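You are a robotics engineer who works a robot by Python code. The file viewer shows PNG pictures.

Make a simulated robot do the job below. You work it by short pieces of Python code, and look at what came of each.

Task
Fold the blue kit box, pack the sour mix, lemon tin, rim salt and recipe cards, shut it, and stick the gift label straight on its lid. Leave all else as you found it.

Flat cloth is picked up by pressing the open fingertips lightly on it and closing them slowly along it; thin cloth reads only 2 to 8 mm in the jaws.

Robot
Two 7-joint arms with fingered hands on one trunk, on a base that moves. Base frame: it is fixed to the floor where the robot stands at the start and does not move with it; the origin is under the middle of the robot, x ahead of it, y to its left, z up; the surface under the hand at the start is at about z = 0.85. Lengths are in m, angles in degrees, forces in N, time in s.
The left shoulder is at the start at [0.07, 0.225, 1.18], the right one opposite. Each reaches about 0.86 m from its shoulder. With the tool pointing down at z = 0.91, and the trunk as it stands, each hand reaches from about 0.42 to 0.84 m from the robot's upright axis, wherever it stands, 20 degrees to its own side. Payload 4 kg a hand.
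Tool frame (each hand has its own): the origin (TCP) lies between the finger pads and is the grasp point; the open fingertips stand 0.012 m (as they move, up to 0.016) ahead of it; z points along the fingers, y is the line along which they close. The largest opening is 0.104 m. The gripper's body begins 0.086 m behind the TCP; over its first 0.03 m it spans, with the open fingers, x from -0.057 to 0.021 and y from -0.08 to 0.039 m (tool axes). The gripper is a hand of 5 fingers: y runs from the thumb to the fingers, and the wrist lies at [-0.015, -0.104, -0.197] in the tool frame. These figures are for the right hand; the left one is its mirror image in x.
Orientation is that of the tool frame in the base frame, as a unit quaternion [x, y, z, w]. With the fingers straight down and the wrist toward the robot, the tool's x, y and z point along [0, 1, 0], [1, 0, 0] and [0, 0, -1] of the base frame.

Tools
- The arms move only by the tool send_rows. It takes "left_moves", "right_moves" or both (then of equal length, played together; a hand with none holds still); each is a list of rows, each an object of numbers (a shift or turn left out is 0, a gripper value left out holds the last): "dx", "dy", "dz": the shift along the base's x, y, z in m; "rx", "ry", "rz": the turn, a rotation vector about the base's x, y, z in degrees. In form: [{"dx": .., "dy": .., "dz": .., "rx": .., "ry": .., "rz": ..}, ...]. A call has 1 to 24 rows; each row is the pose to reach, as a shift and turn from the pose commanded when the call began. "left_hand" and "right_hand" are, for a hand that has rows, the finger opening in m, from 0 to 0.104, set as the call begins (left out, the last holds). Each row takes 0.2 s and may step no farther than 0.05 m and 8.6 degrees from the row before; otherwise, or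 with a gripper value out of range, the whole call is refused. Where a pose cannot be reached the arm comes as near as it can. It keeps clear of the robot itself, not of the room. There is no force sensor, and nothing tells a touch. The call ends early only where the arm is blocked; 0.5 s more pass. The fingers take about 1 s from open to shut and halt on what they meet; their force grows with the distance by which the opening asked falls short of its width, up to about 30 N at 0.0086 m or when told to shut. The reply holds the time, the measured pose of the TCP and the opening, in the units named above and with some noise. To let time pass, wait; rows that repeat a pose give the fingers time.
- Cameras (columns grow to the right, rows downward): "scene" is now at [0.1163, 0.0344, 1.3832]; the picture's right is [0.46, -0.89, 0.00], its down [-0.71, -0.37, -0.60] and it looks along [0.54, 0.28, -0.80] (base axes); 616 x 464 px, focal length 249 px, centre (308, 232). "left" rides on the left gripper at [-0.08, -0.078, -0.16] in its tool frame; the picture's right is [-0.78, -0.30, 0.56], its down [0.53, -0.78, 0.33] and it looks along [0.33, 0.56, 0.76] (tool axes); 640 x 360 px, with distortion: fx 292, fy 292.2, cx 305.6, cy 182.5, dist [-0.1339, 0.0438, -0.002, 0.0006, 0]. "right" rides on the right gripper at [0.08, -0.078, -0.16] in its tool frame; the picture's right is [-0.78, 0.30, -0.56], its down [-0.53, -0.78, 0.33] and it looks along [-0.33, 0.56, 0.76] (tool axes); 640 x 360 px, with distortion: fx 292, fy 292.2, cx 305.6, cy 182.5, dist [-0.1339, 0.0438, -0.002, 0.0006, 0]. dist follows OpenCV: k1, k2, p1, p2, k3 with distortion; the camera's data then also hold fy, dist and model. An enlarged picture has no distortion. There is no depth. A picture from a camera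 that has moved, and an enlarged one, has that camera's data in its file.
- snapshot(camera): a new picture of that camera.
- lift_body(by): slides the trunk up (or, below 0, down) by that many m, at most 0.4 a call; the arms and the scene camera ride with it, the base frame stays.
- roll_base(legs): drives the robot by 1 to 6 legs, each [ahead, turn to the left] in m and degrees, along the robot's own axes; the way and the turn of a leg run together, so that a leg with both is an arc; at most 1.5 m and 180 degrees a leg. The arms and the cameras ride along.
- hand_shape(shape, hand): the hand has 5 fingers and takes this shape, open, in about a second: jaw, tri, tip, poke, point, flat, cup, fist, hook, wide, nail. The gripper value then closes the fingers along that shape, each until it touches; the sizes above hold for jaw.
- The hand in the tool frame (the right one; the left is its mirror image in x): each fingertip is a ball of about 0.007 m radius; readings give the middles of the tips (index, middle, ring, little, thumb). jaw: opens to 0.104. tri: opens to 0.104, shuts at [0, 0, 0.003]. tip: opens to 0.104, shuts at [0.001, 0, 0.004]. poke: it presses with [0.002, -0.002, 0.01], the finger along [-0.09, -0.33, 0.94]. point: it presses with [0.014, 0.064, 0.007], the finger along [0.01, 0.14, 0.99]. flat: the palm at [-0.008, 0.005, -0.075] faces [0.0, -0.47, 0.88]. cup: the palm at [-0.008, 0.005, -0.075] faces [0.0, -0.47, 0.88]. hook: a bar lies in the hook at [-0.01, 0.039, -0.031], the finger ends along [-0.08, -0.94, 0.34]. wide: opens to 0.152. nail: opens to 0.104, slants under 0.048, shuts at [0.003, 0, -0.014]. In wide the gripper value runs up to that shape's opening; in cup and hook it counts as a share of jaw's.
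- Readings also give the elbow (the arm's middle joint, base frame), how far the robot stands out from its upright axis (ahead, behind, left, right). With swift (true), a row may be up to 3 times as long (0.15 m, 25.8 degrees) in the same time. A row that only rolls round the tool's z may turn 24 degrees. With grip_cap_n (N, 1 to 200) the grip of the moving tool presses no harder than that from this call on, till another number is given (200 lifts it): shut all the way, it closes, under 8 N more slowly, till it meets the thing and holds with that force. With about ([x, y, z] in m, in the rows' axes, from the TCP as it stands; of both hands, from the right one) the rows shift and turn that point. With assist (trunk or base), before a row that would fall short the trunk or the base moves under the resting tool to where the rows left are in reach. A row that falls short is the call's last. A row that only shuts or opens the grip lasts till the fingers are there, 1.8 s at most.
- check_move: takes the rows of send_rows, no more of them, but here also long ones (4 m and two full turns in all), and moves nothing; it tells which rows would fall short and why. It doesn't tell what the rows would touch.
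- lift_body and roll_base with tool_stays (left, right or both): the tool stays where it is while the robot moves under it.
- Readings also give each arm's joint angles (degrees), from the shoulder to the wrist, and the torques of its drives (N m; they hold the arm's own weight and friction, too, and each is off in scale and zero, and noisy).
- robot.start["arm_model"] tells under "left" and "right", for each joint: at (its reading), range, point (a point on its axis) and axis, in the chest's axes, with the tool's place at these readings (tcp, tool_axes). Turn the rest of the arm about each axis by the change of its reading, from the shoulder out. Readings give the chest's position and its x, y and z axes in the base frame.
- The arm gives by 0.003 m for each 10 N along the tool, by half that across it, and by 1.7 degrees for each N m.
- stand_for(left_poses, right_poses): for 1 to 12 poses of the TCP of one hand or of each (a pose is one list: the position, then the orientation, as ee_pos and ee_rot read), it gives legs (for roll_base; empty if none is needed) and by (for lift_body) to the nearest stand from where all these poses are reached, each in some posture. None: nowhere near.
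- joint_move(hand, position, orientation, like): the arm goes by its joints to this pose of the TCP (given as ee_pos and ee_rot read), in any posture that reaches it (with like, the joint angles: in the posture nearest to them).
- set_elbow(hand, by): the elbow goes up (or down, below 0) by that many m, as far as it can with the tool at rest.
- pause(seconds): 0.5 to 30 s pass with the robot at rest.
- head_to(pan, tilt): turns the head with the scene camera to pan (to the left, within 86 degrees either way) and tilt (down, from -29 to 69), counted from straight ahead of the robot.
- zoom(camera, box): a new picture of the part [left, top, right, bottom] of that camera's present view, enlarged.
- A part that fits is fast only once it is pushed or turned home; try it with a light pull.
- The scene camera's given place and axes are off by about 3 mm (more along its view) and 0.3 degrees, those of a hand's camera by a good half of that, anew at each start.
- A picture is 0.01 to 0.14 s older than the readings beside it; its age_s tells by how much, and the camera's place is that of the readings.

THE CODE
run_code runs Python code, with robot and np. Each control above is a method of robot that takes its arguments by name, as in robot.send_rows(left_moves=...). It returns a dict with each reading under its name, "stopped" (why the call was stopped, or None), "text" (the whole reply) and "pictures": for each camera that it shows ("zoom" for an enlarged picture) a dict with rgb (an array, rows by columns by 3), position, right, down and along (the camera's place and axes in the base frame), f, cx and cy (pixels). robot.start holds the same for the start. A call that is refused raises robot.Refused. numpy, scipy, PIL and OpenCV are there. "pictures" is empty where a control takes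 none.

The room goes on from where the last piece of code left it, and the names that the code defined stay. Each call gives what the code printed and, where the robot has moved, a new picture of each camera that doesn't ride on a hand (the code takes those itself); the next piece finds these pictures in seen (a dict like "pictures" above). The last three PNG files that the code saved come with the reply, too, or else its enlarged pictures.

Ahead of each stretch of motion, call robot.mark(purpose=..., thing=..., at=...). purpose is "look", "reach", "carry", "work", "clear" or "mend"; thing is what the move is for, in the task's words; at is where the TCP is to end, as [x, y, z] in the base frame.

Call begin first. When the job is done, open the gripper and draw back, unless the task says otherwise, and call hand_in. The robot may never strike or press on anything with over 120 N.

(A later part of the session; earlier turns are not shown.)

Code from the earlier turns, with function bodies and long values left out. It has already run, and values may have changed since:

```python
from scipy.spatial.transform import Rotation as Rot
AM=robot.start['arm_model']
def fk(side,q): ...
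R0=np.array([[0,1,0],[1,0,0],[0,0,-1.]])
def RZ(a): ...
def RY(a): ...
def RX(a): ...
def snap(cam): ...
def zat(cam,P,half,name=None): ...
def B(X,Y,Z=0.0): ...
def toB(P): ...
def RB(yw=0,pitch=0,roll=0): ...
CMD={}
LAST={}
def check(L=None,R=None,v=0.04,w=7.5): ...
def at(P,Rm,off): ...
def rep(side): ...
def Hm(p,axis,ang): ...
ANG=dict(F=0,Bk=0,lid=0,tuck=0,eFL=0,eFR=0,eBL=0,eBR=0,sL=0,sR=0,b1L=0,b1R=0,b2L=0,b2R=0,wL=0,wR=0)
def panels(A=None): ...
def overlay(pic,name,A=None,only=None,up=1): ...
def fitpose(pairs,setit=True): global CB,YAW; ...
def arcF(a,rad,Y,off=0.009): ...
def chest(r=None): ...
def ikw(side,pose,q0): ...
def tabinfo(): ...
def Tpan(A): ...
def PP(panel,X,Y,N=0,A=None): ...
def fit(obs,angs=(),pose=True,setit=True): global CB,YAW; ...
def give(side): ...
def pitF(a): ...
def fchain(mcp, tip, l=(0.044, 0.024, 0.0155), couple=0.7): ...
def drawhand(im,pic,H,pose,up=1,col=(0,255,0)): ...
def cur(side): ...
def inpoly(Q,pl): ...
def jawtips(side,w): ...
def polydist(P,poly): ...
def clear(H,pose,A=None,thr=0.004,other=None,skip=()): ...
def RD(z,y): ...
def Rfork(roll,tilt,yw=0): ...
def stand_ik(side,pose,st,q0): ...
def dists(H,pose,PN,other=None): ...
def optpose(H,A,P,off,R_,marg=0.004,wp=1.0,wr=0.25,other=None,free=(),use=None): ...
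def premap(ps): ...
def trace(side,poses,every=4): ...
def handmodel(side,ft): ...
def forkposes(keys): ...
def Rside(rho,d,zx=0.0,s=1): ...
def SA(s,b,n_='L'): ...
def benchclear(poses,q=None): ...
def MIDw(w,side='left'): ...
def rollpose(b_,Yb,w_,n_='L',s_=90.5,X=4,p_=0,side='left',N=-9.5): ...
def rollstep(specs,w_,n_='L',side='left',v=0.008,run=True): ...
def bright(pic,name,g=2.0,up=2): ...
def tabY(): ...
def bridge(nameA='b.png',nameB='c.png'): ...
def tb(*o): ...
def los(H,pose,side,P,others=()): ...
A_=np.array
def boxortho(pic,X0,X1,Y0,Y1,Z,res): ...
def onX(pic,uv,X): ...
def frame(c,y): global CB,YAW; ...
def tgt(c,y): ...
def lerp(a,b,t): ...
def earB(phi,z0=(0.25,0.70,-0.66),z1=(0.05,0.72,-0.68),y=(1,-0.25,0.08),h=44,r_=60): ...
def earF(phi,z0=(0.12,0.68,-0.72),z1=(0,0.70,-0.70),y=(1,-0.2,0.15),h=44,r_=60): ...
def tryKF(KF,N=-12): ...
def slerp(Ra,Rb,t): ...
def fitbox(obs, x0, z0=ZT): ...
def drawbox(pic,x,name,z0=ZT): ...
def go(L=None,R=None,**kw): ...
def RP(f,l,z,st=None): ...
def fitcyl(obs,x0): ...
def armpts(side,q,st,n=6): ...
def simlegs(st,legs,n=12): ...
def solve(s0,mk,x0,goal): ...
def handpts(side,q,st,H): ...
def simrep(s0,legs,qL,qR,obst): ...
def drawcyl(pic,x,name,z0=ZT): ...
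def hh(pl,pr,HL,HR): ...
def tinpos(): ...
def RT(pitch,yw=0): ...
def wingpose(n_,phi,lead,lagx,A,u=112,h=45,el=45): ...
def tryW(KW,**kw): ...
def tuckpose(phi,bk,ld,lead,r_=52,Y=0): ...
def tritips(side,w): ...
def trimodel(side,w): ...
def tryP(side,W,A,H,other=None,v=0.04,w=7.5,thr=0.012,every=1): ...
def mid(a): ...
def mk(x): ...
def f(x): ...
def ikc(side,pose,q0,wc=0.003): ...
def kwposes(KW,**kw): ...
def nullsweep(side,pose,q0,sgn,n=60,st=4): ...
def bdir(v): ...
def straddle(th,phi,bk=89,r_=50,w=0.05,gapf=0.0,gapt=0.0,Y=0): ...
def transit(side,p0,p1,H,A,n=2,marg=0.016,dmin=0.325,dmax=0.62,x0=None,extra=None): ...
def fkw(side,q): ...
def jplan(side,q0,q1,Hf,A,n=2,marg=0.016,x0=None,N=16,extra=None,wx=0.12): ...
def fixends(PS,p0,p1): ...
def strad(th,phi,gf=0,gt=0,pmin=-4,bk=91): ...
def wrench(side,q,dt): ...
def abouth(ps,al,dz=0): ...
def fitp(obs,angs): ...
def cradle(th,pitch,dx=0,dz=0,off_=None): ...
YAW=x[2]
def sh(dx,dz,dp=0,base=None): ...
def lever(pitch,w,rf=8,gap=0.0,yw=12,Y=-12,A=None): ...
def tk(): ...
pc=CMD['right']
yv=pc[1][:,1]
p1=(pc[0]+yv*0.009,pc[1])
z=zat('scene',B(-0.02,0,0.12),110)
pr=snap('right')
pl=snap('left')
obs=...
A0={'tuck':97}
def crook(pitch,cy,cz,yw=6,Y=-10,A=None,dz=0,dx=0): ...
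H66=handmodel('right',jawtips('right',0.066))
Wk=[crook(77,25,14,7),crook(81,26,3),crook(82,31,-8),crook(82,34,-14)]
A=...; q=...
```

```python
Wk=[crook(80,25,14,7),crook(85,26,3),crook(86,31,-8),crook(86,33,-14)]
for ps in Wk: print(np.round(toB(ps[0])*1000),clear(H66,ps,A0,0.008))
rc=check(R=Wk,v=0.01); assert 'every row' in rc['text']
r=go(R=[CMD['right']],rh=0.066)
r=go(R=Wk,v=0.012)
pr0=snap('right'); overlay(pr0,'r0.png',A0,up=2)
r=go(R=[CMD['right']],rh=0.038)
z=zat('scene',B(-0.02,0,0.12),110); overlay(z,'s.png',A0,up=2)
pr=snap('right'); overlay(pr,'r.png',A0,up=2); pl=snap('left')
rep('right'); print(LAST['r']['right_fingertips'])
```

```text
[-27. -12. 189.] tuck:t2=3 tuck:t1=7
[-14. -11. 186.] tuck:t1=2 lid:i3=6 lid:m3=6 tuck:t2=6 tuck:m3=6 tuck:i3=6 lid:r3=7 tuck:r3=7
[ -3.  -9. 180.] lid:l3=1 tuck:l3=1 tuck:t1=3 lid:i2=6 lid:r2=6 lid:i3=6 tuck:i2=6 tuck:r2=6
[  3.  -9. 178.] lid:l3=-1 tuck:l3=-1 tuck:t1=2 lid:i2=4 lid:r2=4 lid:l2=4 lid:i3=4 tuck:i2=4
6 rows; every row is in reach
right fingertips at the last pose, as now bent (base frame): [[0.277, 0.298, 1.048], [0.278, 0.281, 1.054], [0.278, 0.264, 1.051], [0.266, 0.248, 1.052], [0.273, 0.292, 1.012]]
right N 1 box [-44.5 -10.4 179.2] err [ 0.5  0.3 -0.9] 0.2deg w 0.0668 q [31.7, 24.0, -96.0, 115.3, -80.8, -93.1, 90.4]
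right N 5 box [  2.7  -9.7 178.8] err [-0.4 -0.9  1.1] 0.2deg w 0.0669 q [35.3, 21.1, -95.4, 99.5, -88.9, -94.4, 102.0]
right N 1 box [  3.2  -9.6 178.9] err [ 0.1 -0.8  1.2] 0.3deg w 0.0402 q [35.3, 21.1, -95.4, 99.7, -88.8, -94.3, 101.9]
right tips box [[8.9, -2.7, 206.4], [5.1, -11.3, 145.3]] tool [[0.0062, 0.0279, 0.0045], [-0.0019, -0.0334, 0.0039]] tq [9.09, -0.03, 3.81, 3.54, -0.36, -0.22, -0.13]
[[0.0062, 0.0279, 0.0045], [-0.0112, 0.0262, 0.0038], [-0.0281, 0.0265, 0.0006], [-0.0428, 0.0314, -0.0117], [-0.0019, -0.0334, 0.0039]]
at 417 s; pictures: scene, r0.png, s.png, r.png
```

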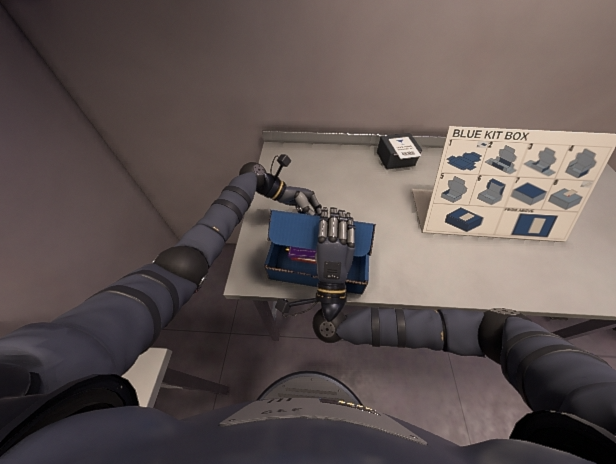

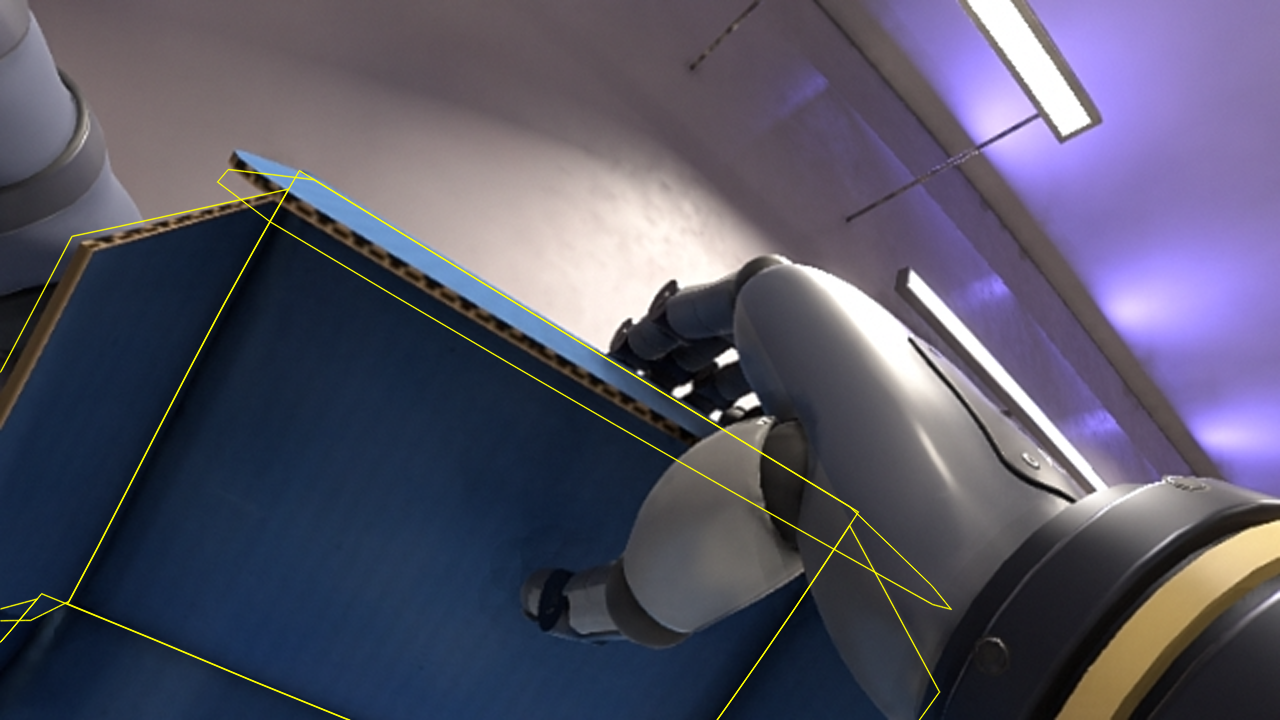

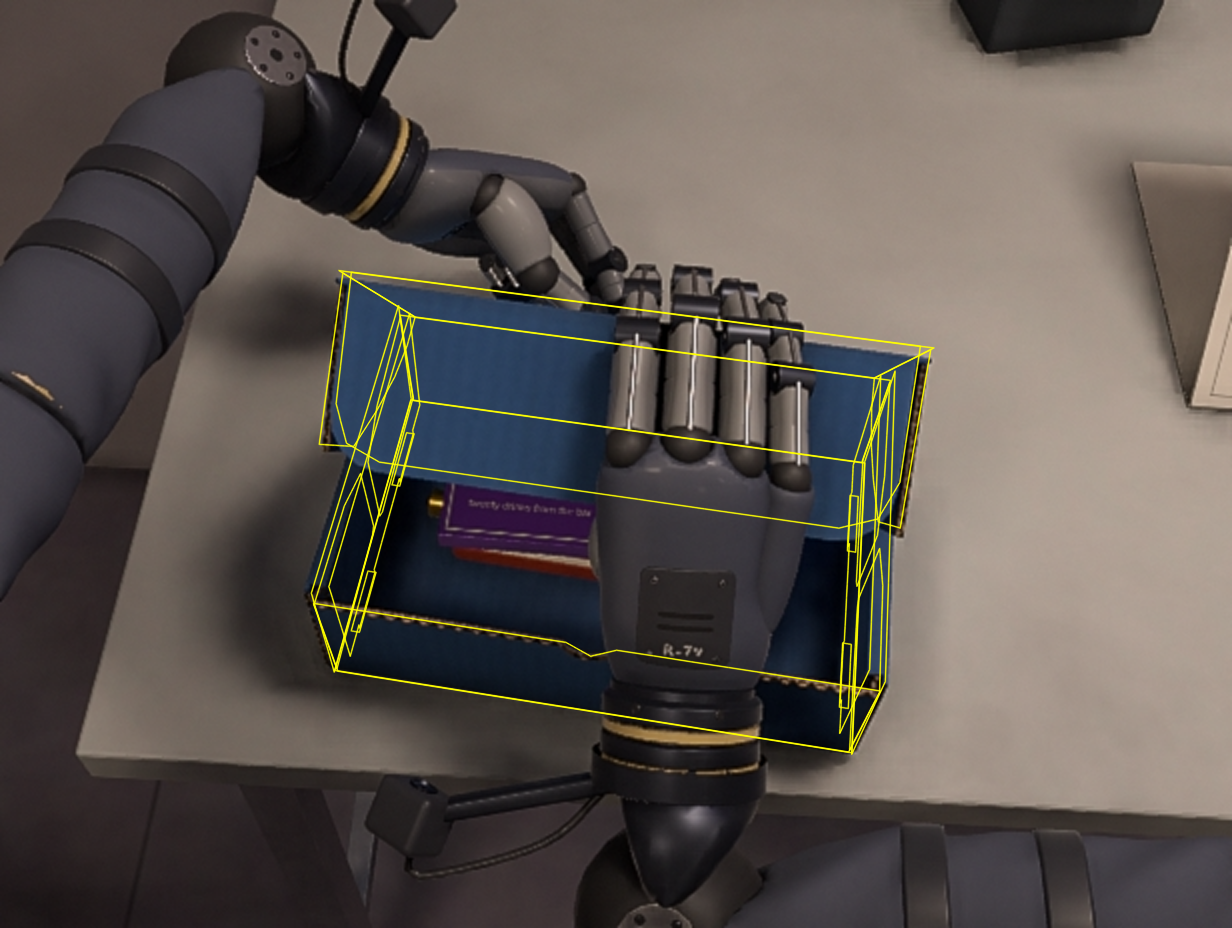

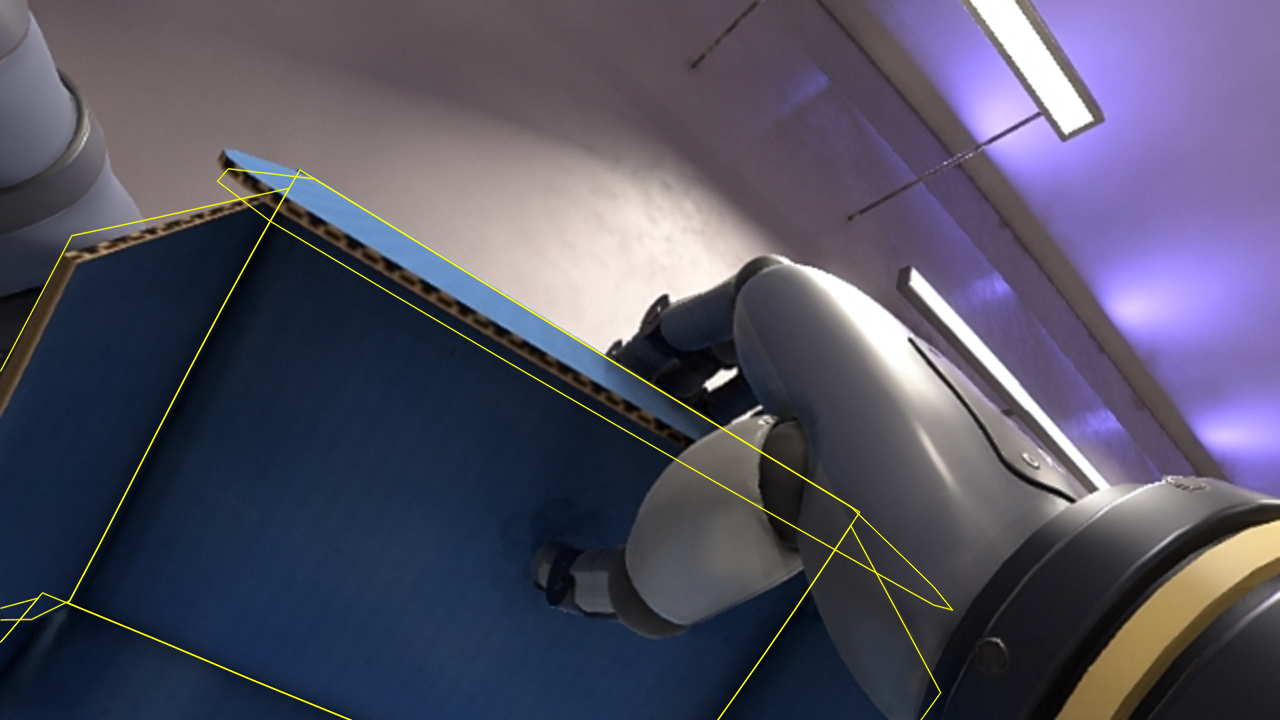

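```python
pc=CMD['right']; piv=pc[0]+pc[1]@[0,0.029,-0.014]; print(np.round(toB(piv)*1000))
def aboutc(al,dz=0,dx=0):
    Rr=RZ(YAW)@RY(al)@RZ(YAW).T; return (piv+Rr@(pc[0]-piv)+RZ(YAW)@[dx,0,dz],Rr@pc[1])
Wk=[aboutc(8,-0.002,-0.002),aboutc(22,-0.004,-0.004)]
rc=check(R=Wk,w=4); assert 'every row' in rc['text']
r=go(R=Wk,w=4)
A={'tuck':75,'lid':32}
z=zat('scene',B(-0.02,0,0.12),110); overlay(z,'s.png',A,up=2)
pr=snap('right'); overlay(pr,'r.png',A,up=2); pl=snap('left'); overlay(pl,'l.png',A,up=2)
rep('right'); print(LAST['r']['right_fingertips'])
```

```text
[ -9. -10. 208.]
6 rows; every row is in reach
right fingertips at the last pose, as now bent (base frame): [[0.273, 0.298, 1.046], [0.273, 0.281, 1.044], [0.27, 0.264, 1.045], [0.263, 0.248, 1.055], [0.243, 0.291, 0.988]]
right N 6 box [-12.8  -7.9 171.1] err [ 0.2  0.9 -0.4] 0.3deg w 0.0304 q [32.8, 22.8, -90.1, 116.1, -68.6, -91.5, 88.9]
right tips box [[0.6, -1.0, 189.4], [-20.6, -8.4, 148.4]] tool [[0.0061, 0.0224, 0.0048], [-0.0005, -0.0238, 0.0028]] tq [7.56, 0.81, 3.75, 5.01, -0.97, -0.18, -0.07]
[[0.0061, 0.0224, 0.0048], [-0.0105, 0.0214, 0.0037], [-0.0283, 0.0204, 0.0007], [-0.0422, 0.0284, -0.0126], [-0.0005, -0.0238, 0.0028]]
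at 418 s; pictures: scene, s.png, r.png, l.png
```

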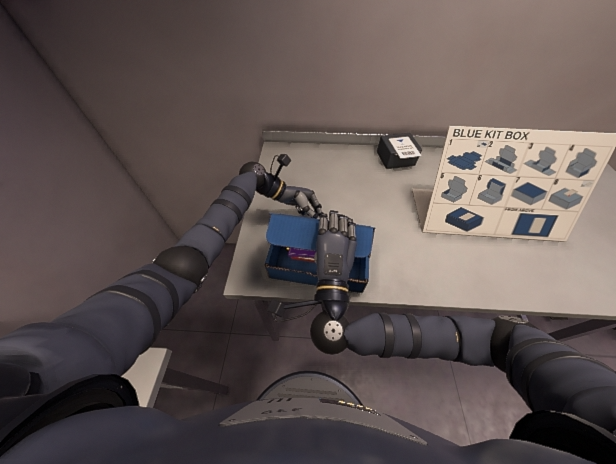

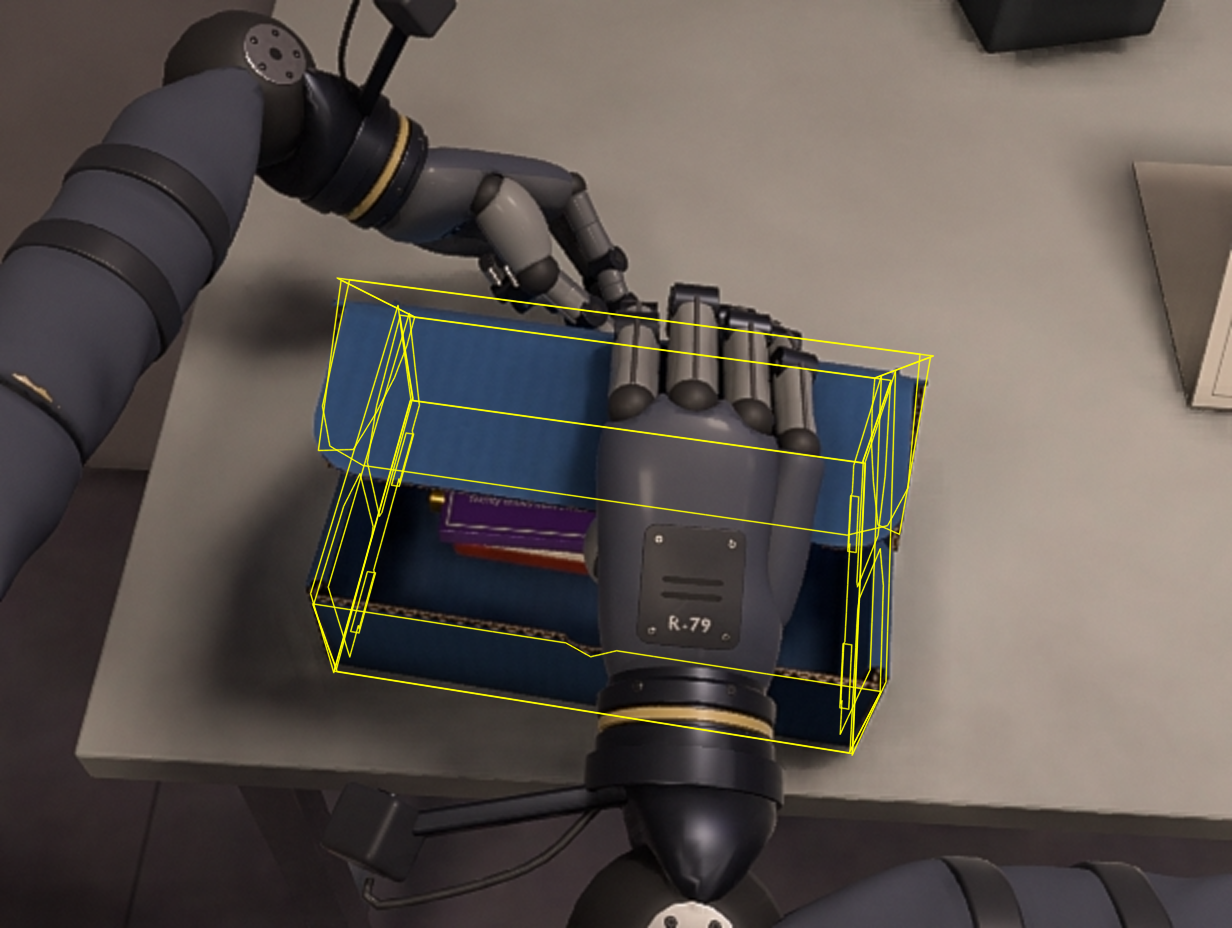

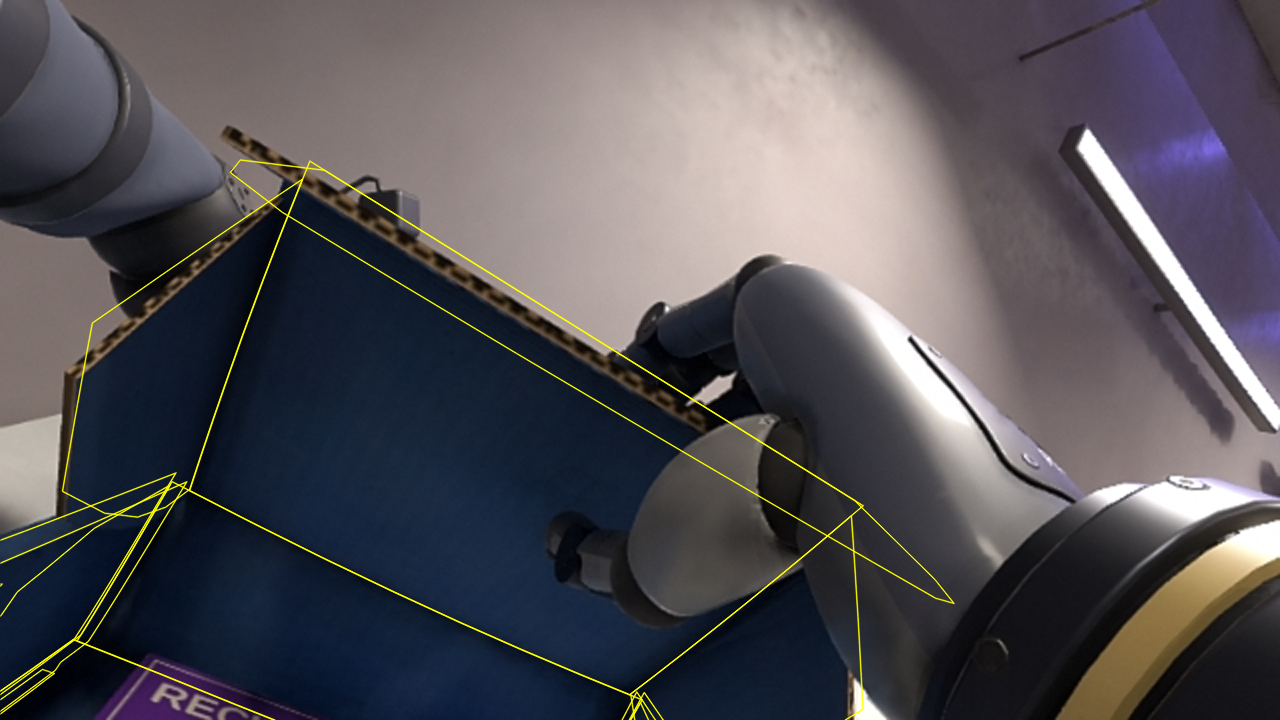

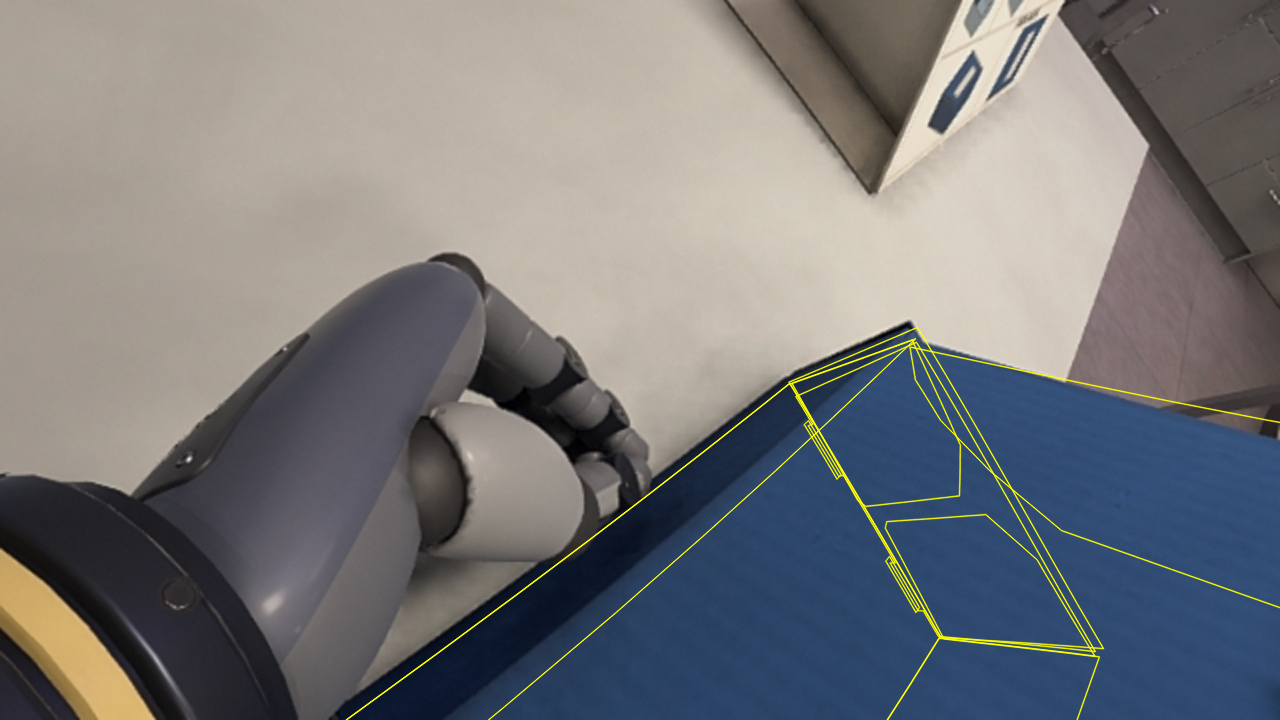

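```python
ANG.update(lid=36,tuck=64)
obs=[(z,A_([336,301])/2,'lid',(320,115)),(z,A_([927,381])/2,'lid',(320,-115)),(z,A_([314,596])/2,'F',(-160,123)),(z,A_([337,664])/2,'base',(-82.2,124.5)),(z,A_([881,685])/2,'F',(-160,-123)),(z,A_([851,746])/2,'base',(-82.2,-124.5)),
(pr,A_([70,374])/2,'wL',(289.3,184)),(pl,A_([787,378])/2,'base',(82.2,-124.5)),(pl,A_([905,332])/2,'Bk',(160,-123)),(pr,A_([285,168])/2,'tuck',(392.6,90)),(z,A_([364,477])/2,'tuck',(392.6,90)),(z,A_([850,548])/2,'tuck',(392.6,-90))]
fit(obs,('Bk','lid','tuck','wL')); tk()
overlay(pr,'r.png',up=2)
```

```text
pose [ 0.2731  0.2996 -1.4179] {'Bk': np.float64(91.5), 'lid': np.float64(37.4), 'tuck': np.float64(58.9), 'wL': np.float64(86.9)} res [ 0.2  0.4  0.6  0.   0.6  0.4 -0.4  0.2 -0.1 -0.2  0.6  0.4  0.2 -0.3
 -1.1 -0.2  1.4 -1.1  0.7  0.9 -3.1 -0.2 -0.4  0.1]
[ -3.  -1. 189.] tuck [-15.3  -0.8  15.1]
[ -3. -17. 188.] tuck [-15.4 -17.4  16.1]
[ -4. -35. 188.] tuck [-14.1 -35.4  16.2]
[-24.  -8. 148.] tuck [11.2 -8.1 52.8]
at 418 s; pictures: r.png
```

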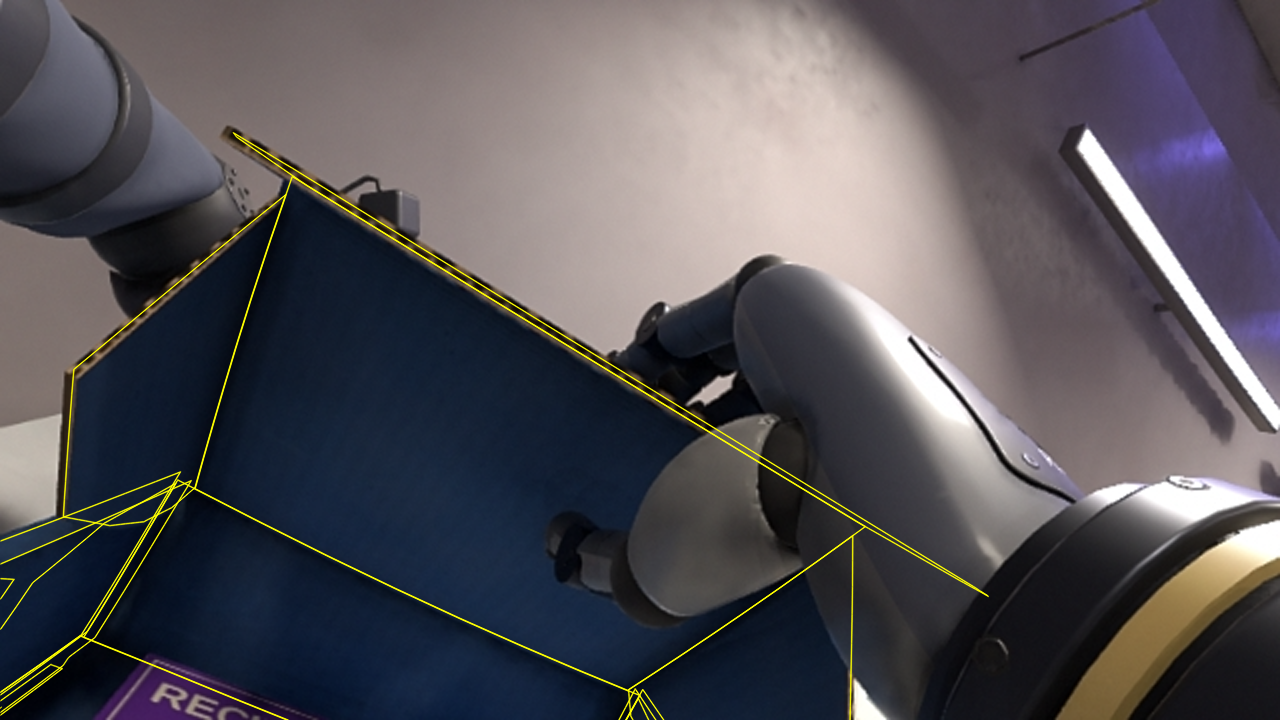

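```python
pc=CMD['right']; piv=PP('lid',320,-10,0)
Wk=[aboutc(16,-0.001,0)]
rc=check(R=Wk,w=4); assert 'every row' in rc['text']
r=go(R=Wk,w=4)
A={'tuck':44}
z=zat('scene',B(-0.02,0,0.12),110); overlay(z,'s.png',A,up=2)
pr=snap('right'); overlay(pr,'r.png',A,up=2); pl=snap('left'); overlay(pl,'l.png',A,up=2)
rep('right'); print(LAST['r']['right_fingertips'])
```

```text
4 rows; every row is in reach
right fingertips at the last pose, as now bent (base frame): [[0.265, 0.298, 1.036], [0.267, 0.281, 1.035], [0.264, 0.264, 1.035], [0.26, 0.249, 1.048], [0.235, 0.292, 1.003]]
right N 4 box [-25.   -9.  171.5] err [ 0.2 -0.5  0.8] 0.4deg w 0.0302 q [32.3, 21.7, -83.6, 125.0, -50.7, -94.0, 79.6]
right tips box [[-5.6, -2.2, 186.9], [-38.7, -9.3, 151.3]] tool [[0.006, 0.0245, 0.0049], [-0.0003, -0.0242, 0.0032]] tq [6.49, -0.8, 3.8, 4.84, -0.41, -0.17, -0.16]
[[0.006, 0.0245, 0.0049], [-0.0111, 0.0254, 0.0046], [-0.028, 0.0247, 0.0009], [-0.0422, 0.0284, -0.0126], [-0.0003, -0.0242, 0.0032]]
at 420 s; pictures: scene, s.png, r.png, l.png
```

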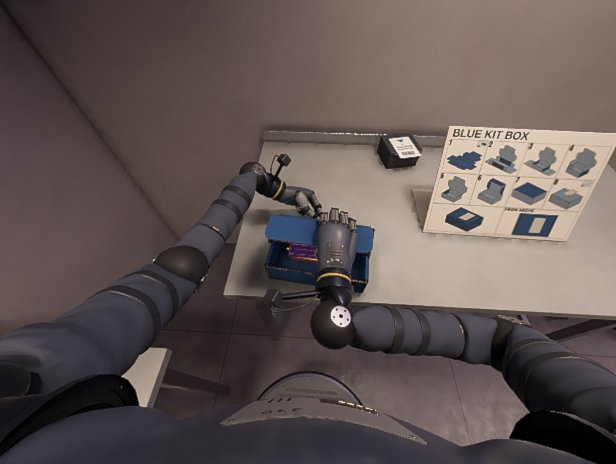

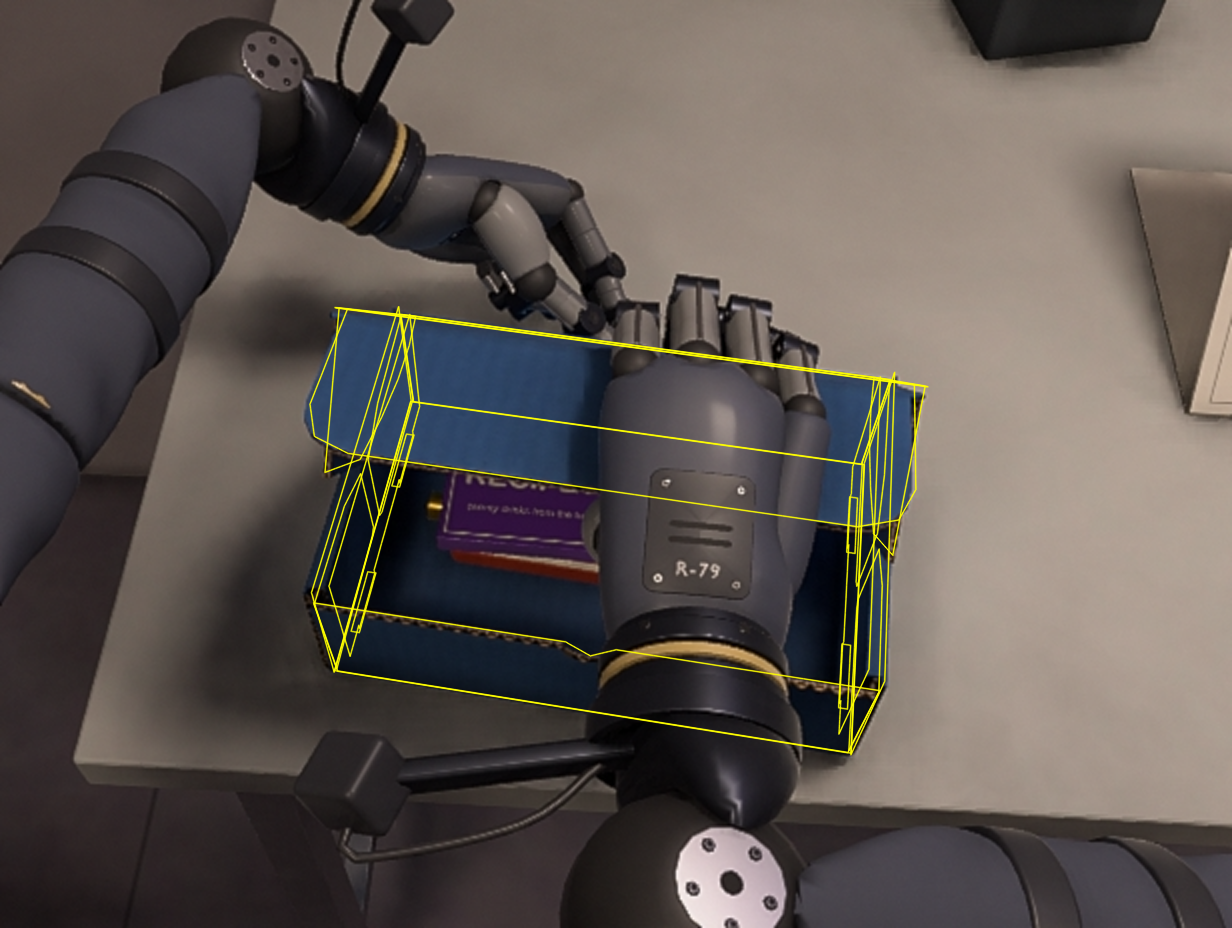

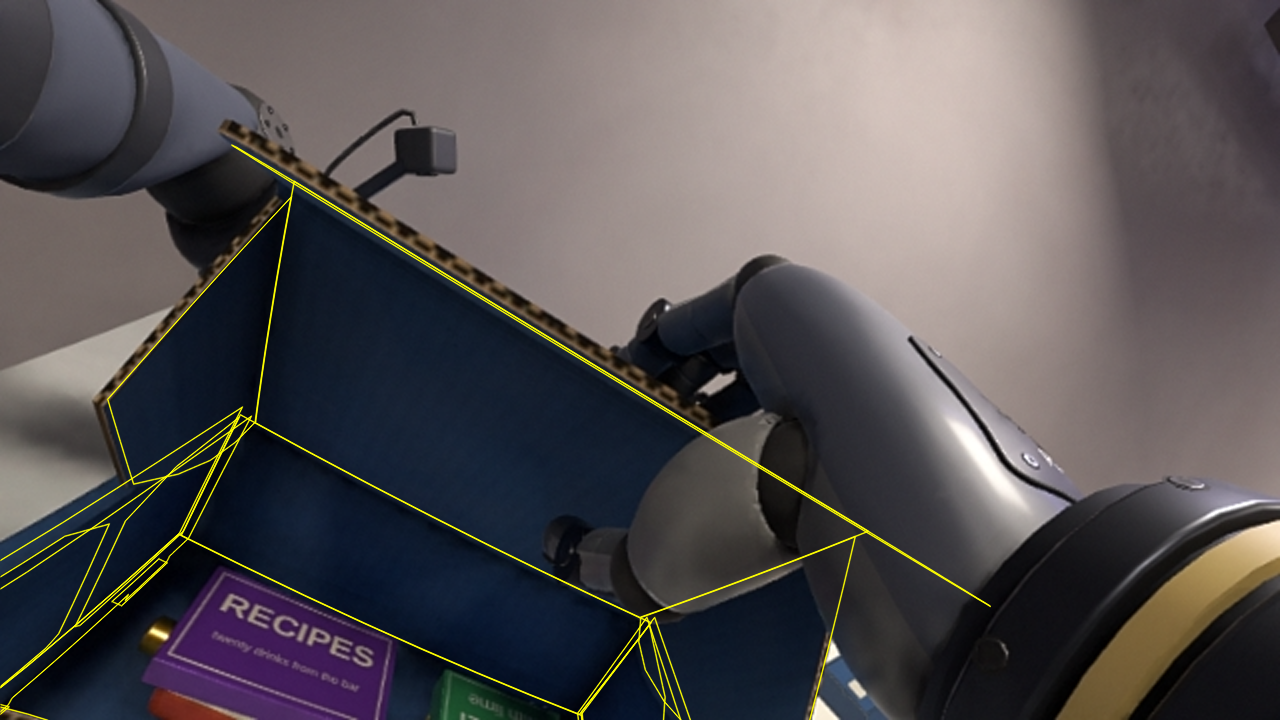

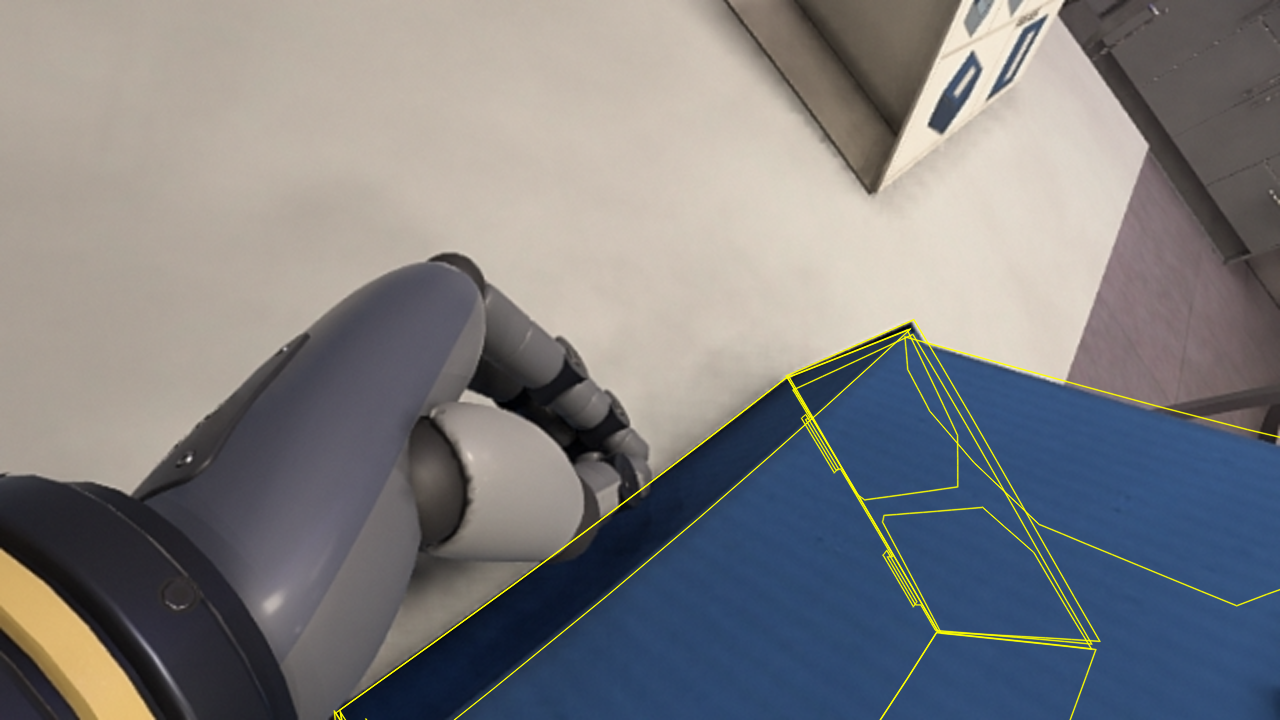

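```python
ANG.update(lid=38,tuck=70); pc=CMD['right']
H7=handmodel('right',jawtips('right',0.072))
def fpose(P_,pitch,yw=0,w=0.072,off=None):
    Rm=Rot.from_rotvec(np.radians(yw)*A_([0,0,1.0])).as_matrix()@RB(0,pitch); return at(P_,Rm,off or [0,0.007+w/2,0.004])
Wr=[crook(58,35,-12,6),fpose(B(-0.036,-0.009,0.219),52,6),fpose(B(-0.042,-0.007,0.226),38,6),fpose(B(-0.036,-0.004,0.228),20,4),fpose(B(0.004,0,0.220),6,0)]
P=tryP('right',Wr,{},H7,thr=0.012)
rc=check(R=Wr)
```

```text
0 [-28. -10. 167.] [ 32  23 -88 122 -59 -93  82] 0.0 brd 0.332 tuck:t1=-2 lid:l3=4 tuck:l3=4 tuck:t2=5 lid:i2=6 tuck:i2=6 lid:l2=7 lid:i3=7
1 [-48. -11. 176.] [ 31  22 -89 125 -61 -95  78] 0.0 brd 0.348 lid:i3=0 lid:m3=0 tuck:m3=0 tuck:i3=0 lid:r3=3 tuck:r3=3 tuck:t1=10 tuck:t2=11
2 [-68. -12. 191.] [  31   20  -87  132  -55 -100   71] 0.0 brd 0.363 
3 [-75. -11. 199.] [  31   17  -83  135  -47 -105   65] 0.0 brd 0.366 tuck:t3=10
4 [-78. -10. 206.] [  31   13  -78  137  -39 -110   60] 0.0 brd 0.368 
5 [-78.  -8. 211.] [  26    7  -67  137  -35 -111   50] 0.0 brd 0.367 
6 [-77.  -7. 217.] [  18   -3  -56  136  -37 -111   35] 0.0 brd 0.365 
7 [-58.  -3. 218.] [  16  -13  -46  131  -37 -111   25] 0.0 brd 0.352 
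8 [-39.  -0. 219.] [  17  -19  -39  126  -36 -111   21] 0.8 brd 0.339 
9 rows; right hand would fall short: row 9 (row 9: the arm would meet the robot's body; short by 0.022 m and 8.0 degrees; another posture of the arm reaches the last pose; with assist the robot looks for a place from which the rows are in reach)
right fingertips at the last pose, as now bent (base frame): [[0.26, 0.306, 1.069], [0.26, 0.289, 1.069], [0.259, 0.272, 1.073], [0.26, 0.258, 1.086], [0.211, 0.301, 1.066]]
at 420 s; pictures: scene
```

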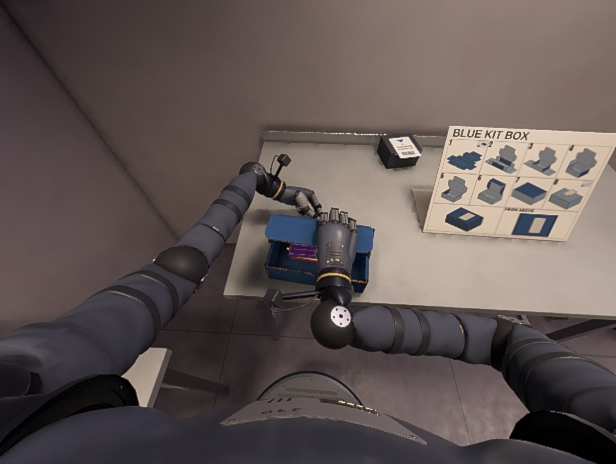

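```python
H9=handmodel('right',jawtips('right',0.1))
def fp2(P_,pitch,yw=0,rl=0,w=0.1):
    Rm=RZ(YAW+yw)@RX(rl)@RY(-pitch)@R0; return at(P_,Rm,[0,0.007+w/2,0.004])
Wr=[crook(58,40,-10,6),fp2(B(-0.014,-0.009,0.226),46,8,4),fp2(B(-0.010,-0.007,0.230),32,8,8),fp2(B(0.0,-0.004,0.230),18,5,8),fp2(B(0.032,0,0.222),5,0,3)]
P=tryP('right',Wr,{},H9,thr=0.012)
rc=check(R=Wr)
```

```text
0 [-31. -10. 165.] [ 32  23 -88 122 -60 -93  82] 0.0 brd 0.334 lid:r2=4 tuck:r2=4 lid:i2=6 tuck:i2=6 tuck:t1=6 lid:r3=7 tuck:r3=7 lid:i3=8
1 [-41. -12. 170.] [ 31  23 -89 125 -59 -94  81] 0.0 brd 0.340 lid:r2=8 tuck:r2=8 lid:r3=9 lid:i2=9 tuck:i2=9 tuck:r3=9 lid:i3=10 tuck:i3=10
2 [-54. -12. 185.] [ 32  23 -85 132 -51 -96  76] 0.0 brd 0.346 
3 [-58. -11. 194.] [ 32  21 -81 136 -41 -99  73] 0.0 brd 0.346 
4 [-60. -10. 202.] [  33   20  -75  138  -30 -102   70] 0.0 brd 0.344 tuck:t3=11
5 [-58.  -9. 209.] [  34   16  -67  138  -20 -107   66] 0.0 brd 0.342 tuck:t3=11
6 [-56.  -7. 216.] [  30    8  -57  137  -16 -111   55] 0.0 brd 0.339 
7 [-41.  -4. 219.] [  20   -9  -42  131  -26 -111   33] 0.0 brd 0.330 
8 [-25.   0. 221.] [  19  -19  -35  124  -32 -111   22] 0.5 brd 0.322 
9 rows; every row is in reach
right fingertips at the last pose, as now bent (base frame): [[0.274, 0.306, 1.07], [0.274, 0.289, 1.069], [0.273, 0.272, 1.072], [0.274, 0.257, 1.085], [0.225, 0.301, 1.068]]
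at 420 s; pictures: scene
```

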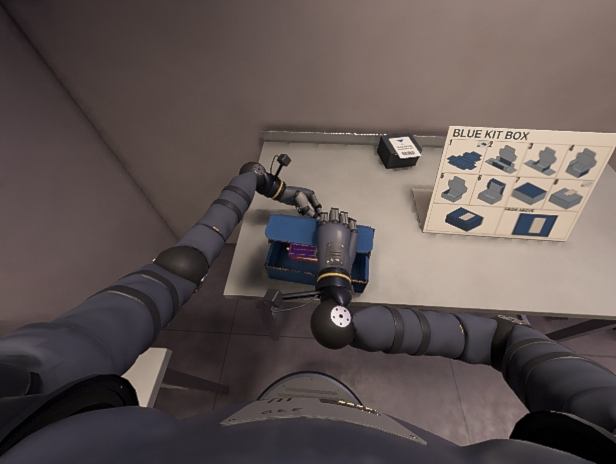

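```python
qm,_=ikw('right',Wr[1],[32,23,-85,132,-51,-96,76]); nullsweep('right',Wr[1],qm,1,35)
for q0 in ([55,22,-105,132,-30,-108,88],[70,18,-118,132,-12,-111,100]):
    q=q0
    for ps in P[2:]:
        q,e=ikw('right',ps,q); print(np.round(q).astype(int),round(e,1),end=' ')
    print()
```

```text
[ 32  22 -85 133 -49 -97  75] [ 0.054 -0.049  1.013] 
[  43   23  -95  133  -43 -105   83] [ 0.102 -0.046  1.05 ] 
[  54   21 -104  133  -37 -112   92] [ 0.142 -0.034  1.091] 
[  65   18 -113  133  -28 -118  102] [ 0.173 -0.014  1.135] LIM
[  74   13 -121  133  -19 -122  114] [0.195 0.012 1.179] LIM
[  82    8 -127  133   -8 -124  126] [0.207 0.043 1.222] LIM
[  90    1 -133  133    3 -125  138] [0.21  0.078 1.263] LIM
[  53   21 -104  132  -39 -111   91] 0.0 [  53   22  -98  136  -29 -111   90] 0.0 [  53   22  -91  138  -18 -110   89] 0.0 [  49   20  -79  138  -10 -111   82] 0.0 [  30    8  -57  137  -16 -111   55] 0.0 [  20   -9  -42  131  -26 -111   33] 0.0 [  19  -19  -35  124  -32 -111   22] 0.5 
[  53   21 -104  132  -39 -111   91] 0.0 [  53   22  -98  136  -29 -111   90] 0.0 [  53   22  -91  138  -18 -110   89] 0.0 [  49   20  -79  138  -10 -111   82] 0.0 [  30    8  -57  137  -16 -111   55] 0.0 [  20   -9  -42  131  -26 -111   33] 0.0 [  19  -19  -35  124  -32 -111   22] 0.5
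at 420 s; pictures: none, as the robot has not moved
```

```python
def scan(side,pose,q0):
    c,A=chest(); rg=np.array(AM[side]['range']); P_=A.T@(pose[0]-c); Rm=A.T@pose[1]; res=[]
    def e6(q):
        p,R,_=fk(side,q); return np.r_[(p-P_),Rot.from_matrix(R@Rm.T).as_rotvec()*0.2]
    for sgn in (-1,1):
        q=A_(q0,float); prev=None; out=[]
        for k in range(22):
            for it in range(3 if k else 12):
                J=np.stack([(e6(q+np.eye(7)[i]*0.01)-e6(q))/0.01 for i in range(7)],1); q=q-np.clip(np.linalg.pinv(J,1e-4)@e6(q),-8,8)
            nv=np.linalg.svd(J)[2][-1]
            if prev is None:
                if (fk(side,q+nv)[2][3][2]-fk(side,q)[2][3][2])*sgn<0: nv=-nv
            elif nv@prev<0: nv=-nv
            prev=nv
            if k%2==0: out.append((round((c+A@fk(side,q)[2][3])[2],2),int(q[5]),int(q[3]),((q<rg[:,0]+2)|(q>rg[:,1]-2)).any()))
            q=q+nv*6
        res=res+out[1:] if sgn==1 else out[::-1]
    return ' '.join(('%.2f:%d'%(a,b))+('x' if l else '') for a,b,c_,l in res if 0.95<a<1.33)+' J4=%d'%res[0][2]
for nm,ps in [('w2',Wr[2]),('w3',Wr[3]),('w4',Wr[4]),('w2 y18',fp2(B(-0.010,-0.007,0.230),32,18,8)),('w1 y18',fp2(B(-0.014,-0.009,0.226),46,18,4))]:
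    print(nm,scan('right',ps,[53,22,-91,138,-18,-110,89]))
for th,ph in ((50,72),(44,88),(36,98),(26,102)):
    ps,A,pitch,a,tip=straddle(th,ph,91.5,r_=54,w=0.07); print(th,round(pitch),scan('right',ps,[70,20,-95,125,20,-105,95]))
```

```text
w2 0.96:-68 0.96:-89 0.98:-94 0.99:-98 1.01:-102 1.04:-105 1.06:-108 1.09:-110 1.12:-111 1.15:-112 1.18:-113x 1.21:-113x 1.25:-113x 1.28:-111 1.31:-110 J4=138
w3 0.98:-87x 0.97:-92 0.96:-97 0.96:-101 0.97:-105 0.98:-108 0.99:-110 1.01:-112 1.03:-113x 1.06:-114x 1.09:-113x 1.11:-113x 1.15:-112 1.18:-110 1.21:-108 1.25:-105 1.28:-102 1.32:-98 J4=136
w4 1.03:-98x 1.01:-104x 1.00:-109x 1.00:-113x 1.00:-116x 1.00:-118x 1.01:-120x 1.02:-121x 1.04:-121x 1.06:-121x 1.08:-120x 1.11:-118x 1.13:-116x 1.16:-113x 1.19:-109 1.23:-105 1.26:-100 1.30:-95 J4=123
w2 y18 0.96:-79x 0.97:-82x 0.99:-85x 1.01:-87x 1.04:-89x 1.06:-92x 1.09:-93x 1.12:-95x 1.14:-96x 1.18:-97x 1.21:-98x 1.24:-98x 1.27:-99x 1.30:-98x J4=142
w1 y18 0.96:-49 0.96:-54 0.96:-59 0.97:-65 0.99:-70 1.00:-75 1.02:-80 1.04:-84 1.06:-89 1.08:-93 1.11:-97 1.13:-101 1.16:-104 1.19:-107 1.22:-110 1.24:-113x 1.27:-114x 1.29:-115x 1.31:-116x J4=136
50 -8 1.00:-121x 1.00:-123x 1.01:-124x 1.02:-124x 1.03:-124x 1.04:-123x 1.06:-122x 1.08:-119x 1.11:-116x 1.14:-112 1.17:-108 1.20:-104 1.23:-99 1.26:-93 1.30:-88 J4=116
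44 3 0.98:-109 0.98:-112 0.99:-114x 1.00:-116x 1.01:-117x 1.03:-117x 1.05:-116x 1.08:-115x 1.10:-113x 1.13:-111 1.16:-108 1.20:-104 1.23:-100 1.26:-95 1.30:-90 J4=121
36 12 0.96:-97 0.96:-101 0.97:-105 0.98:-108 1.00:-110 1.02:-111 1.04:-112 1.07:-112 1.09:-112 1.12:-110 1.15:-109 1.18:-106 1.22:-104 1.25:-100 1.28:-96 1.32:-91 J4=123
26 22 0.96:-96 0.98:-100 0.99:-103 1.01:-106 1.03:-108 1.06:-110 1.08:-111 1.11:-112 1.14:-112 1.17:-111 1.20:-109 1.23:-107 1.26:-104 1.29:-101 1.32:-97 J4=122
at 420 s; pictures: none, as the robot has not moved
```

```python
W1=[crook(58,40,-10,7),fp2(B(-0.014,-0.009,0.226),46,16,4)]
P=tryP('right',W1,{},H9,thr=0.010)
robot.mark(purpose='clear',thing='tuck flap of the blue kit box',at=W1[-1][0].tolist())
rc=check(R=W1); assert 'every row' in rc['text']
r=go(R=[aboutc(-10,0,0) if False else (piv+RZ(YAW)@RY(-10)@RZ(YAW).T@(pc[0]-piv),RZ(YAW)@RY(-10)@RZ(YAW).T@pc[1])],w=4,rh=0.1)
r=go(R=W1[1:],v=0.015)
r=robot.set_elbow(hand='right',by=0.17); LAST['r']=r; print(r['stopped'],r['right_joint angles'],r['right_elbow'],np.round((A_(r['right_ee_pos'])-CMD['right'][0])*1000,1))
z=zat('scene',B(-0.02,0,0.12),110); overlay(z,'s.png',up=2)
pr=snap('right'); overlay(pr,'r.png',up=2); pl=snap('left'); overlay(pl,'l.png',up=2)
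```

```text
0 [-31. -10. 165.] [ 32  23 -88 123 -59 -93  82] 0.0 brd 0.332 tuck:t1=4 lid:r2=5 tuck:r2=5 lid:i2=7 tuck:i2=7 lid:r3=9 lid:i3=9 tuck:r3=9
1 [-38. -13. 166.] [ 32  25 -90 124 -61 -91  83] 0.0 brd 0.337 lid:r3=6 lid:i2=6 lid:r2=6 tuck:r3=6 tuck:i2=6 tuck:r2=6 lid:i3=7 tuck:i3=7
2 [-47. -15. 177.] [ 33  28 -88 130 -53 -89  81] 0.0 brd 0.339 
3 [-56. -18. 188.] [ 35  30 -86 136 -44 -88  79] 0.0 brd 0.342 
4 rows; every row is in reach
right fingertips at the last pose, as now bent (base frame): [[0.237, 0.293, 1.054], [0.241, 0.277, 1.053], [0.243, 0.259, 1.055], [0.239, 0.243, 1.065], [0.203, 0.281, 1.02]]
right N 3 box [-19.4  -8.5 168.1] err [ 0.3  0.  -2.2] 0.1deg w 0.0696 q [31.8, 22.4, -87.4, 119.5, -62.5, -91.6, 85.3]
right N 3 box [-55.5 -18.  187. ] err [ 0.1  0.2 -0.9] 0.1deg w 0.0969 q [33.6, 30.1, -85.0, 136.1, -44.5, -87.3, 78.1]
None [78.9, 17.6, -127.0, 135.6, -21.9, -113.1, 117.3] [0.1984, -0.0162, 1.2082] [ 0.9  1.4 -1.3]
at 424 s; pictures: scene, s.png, r.png, l.png
```

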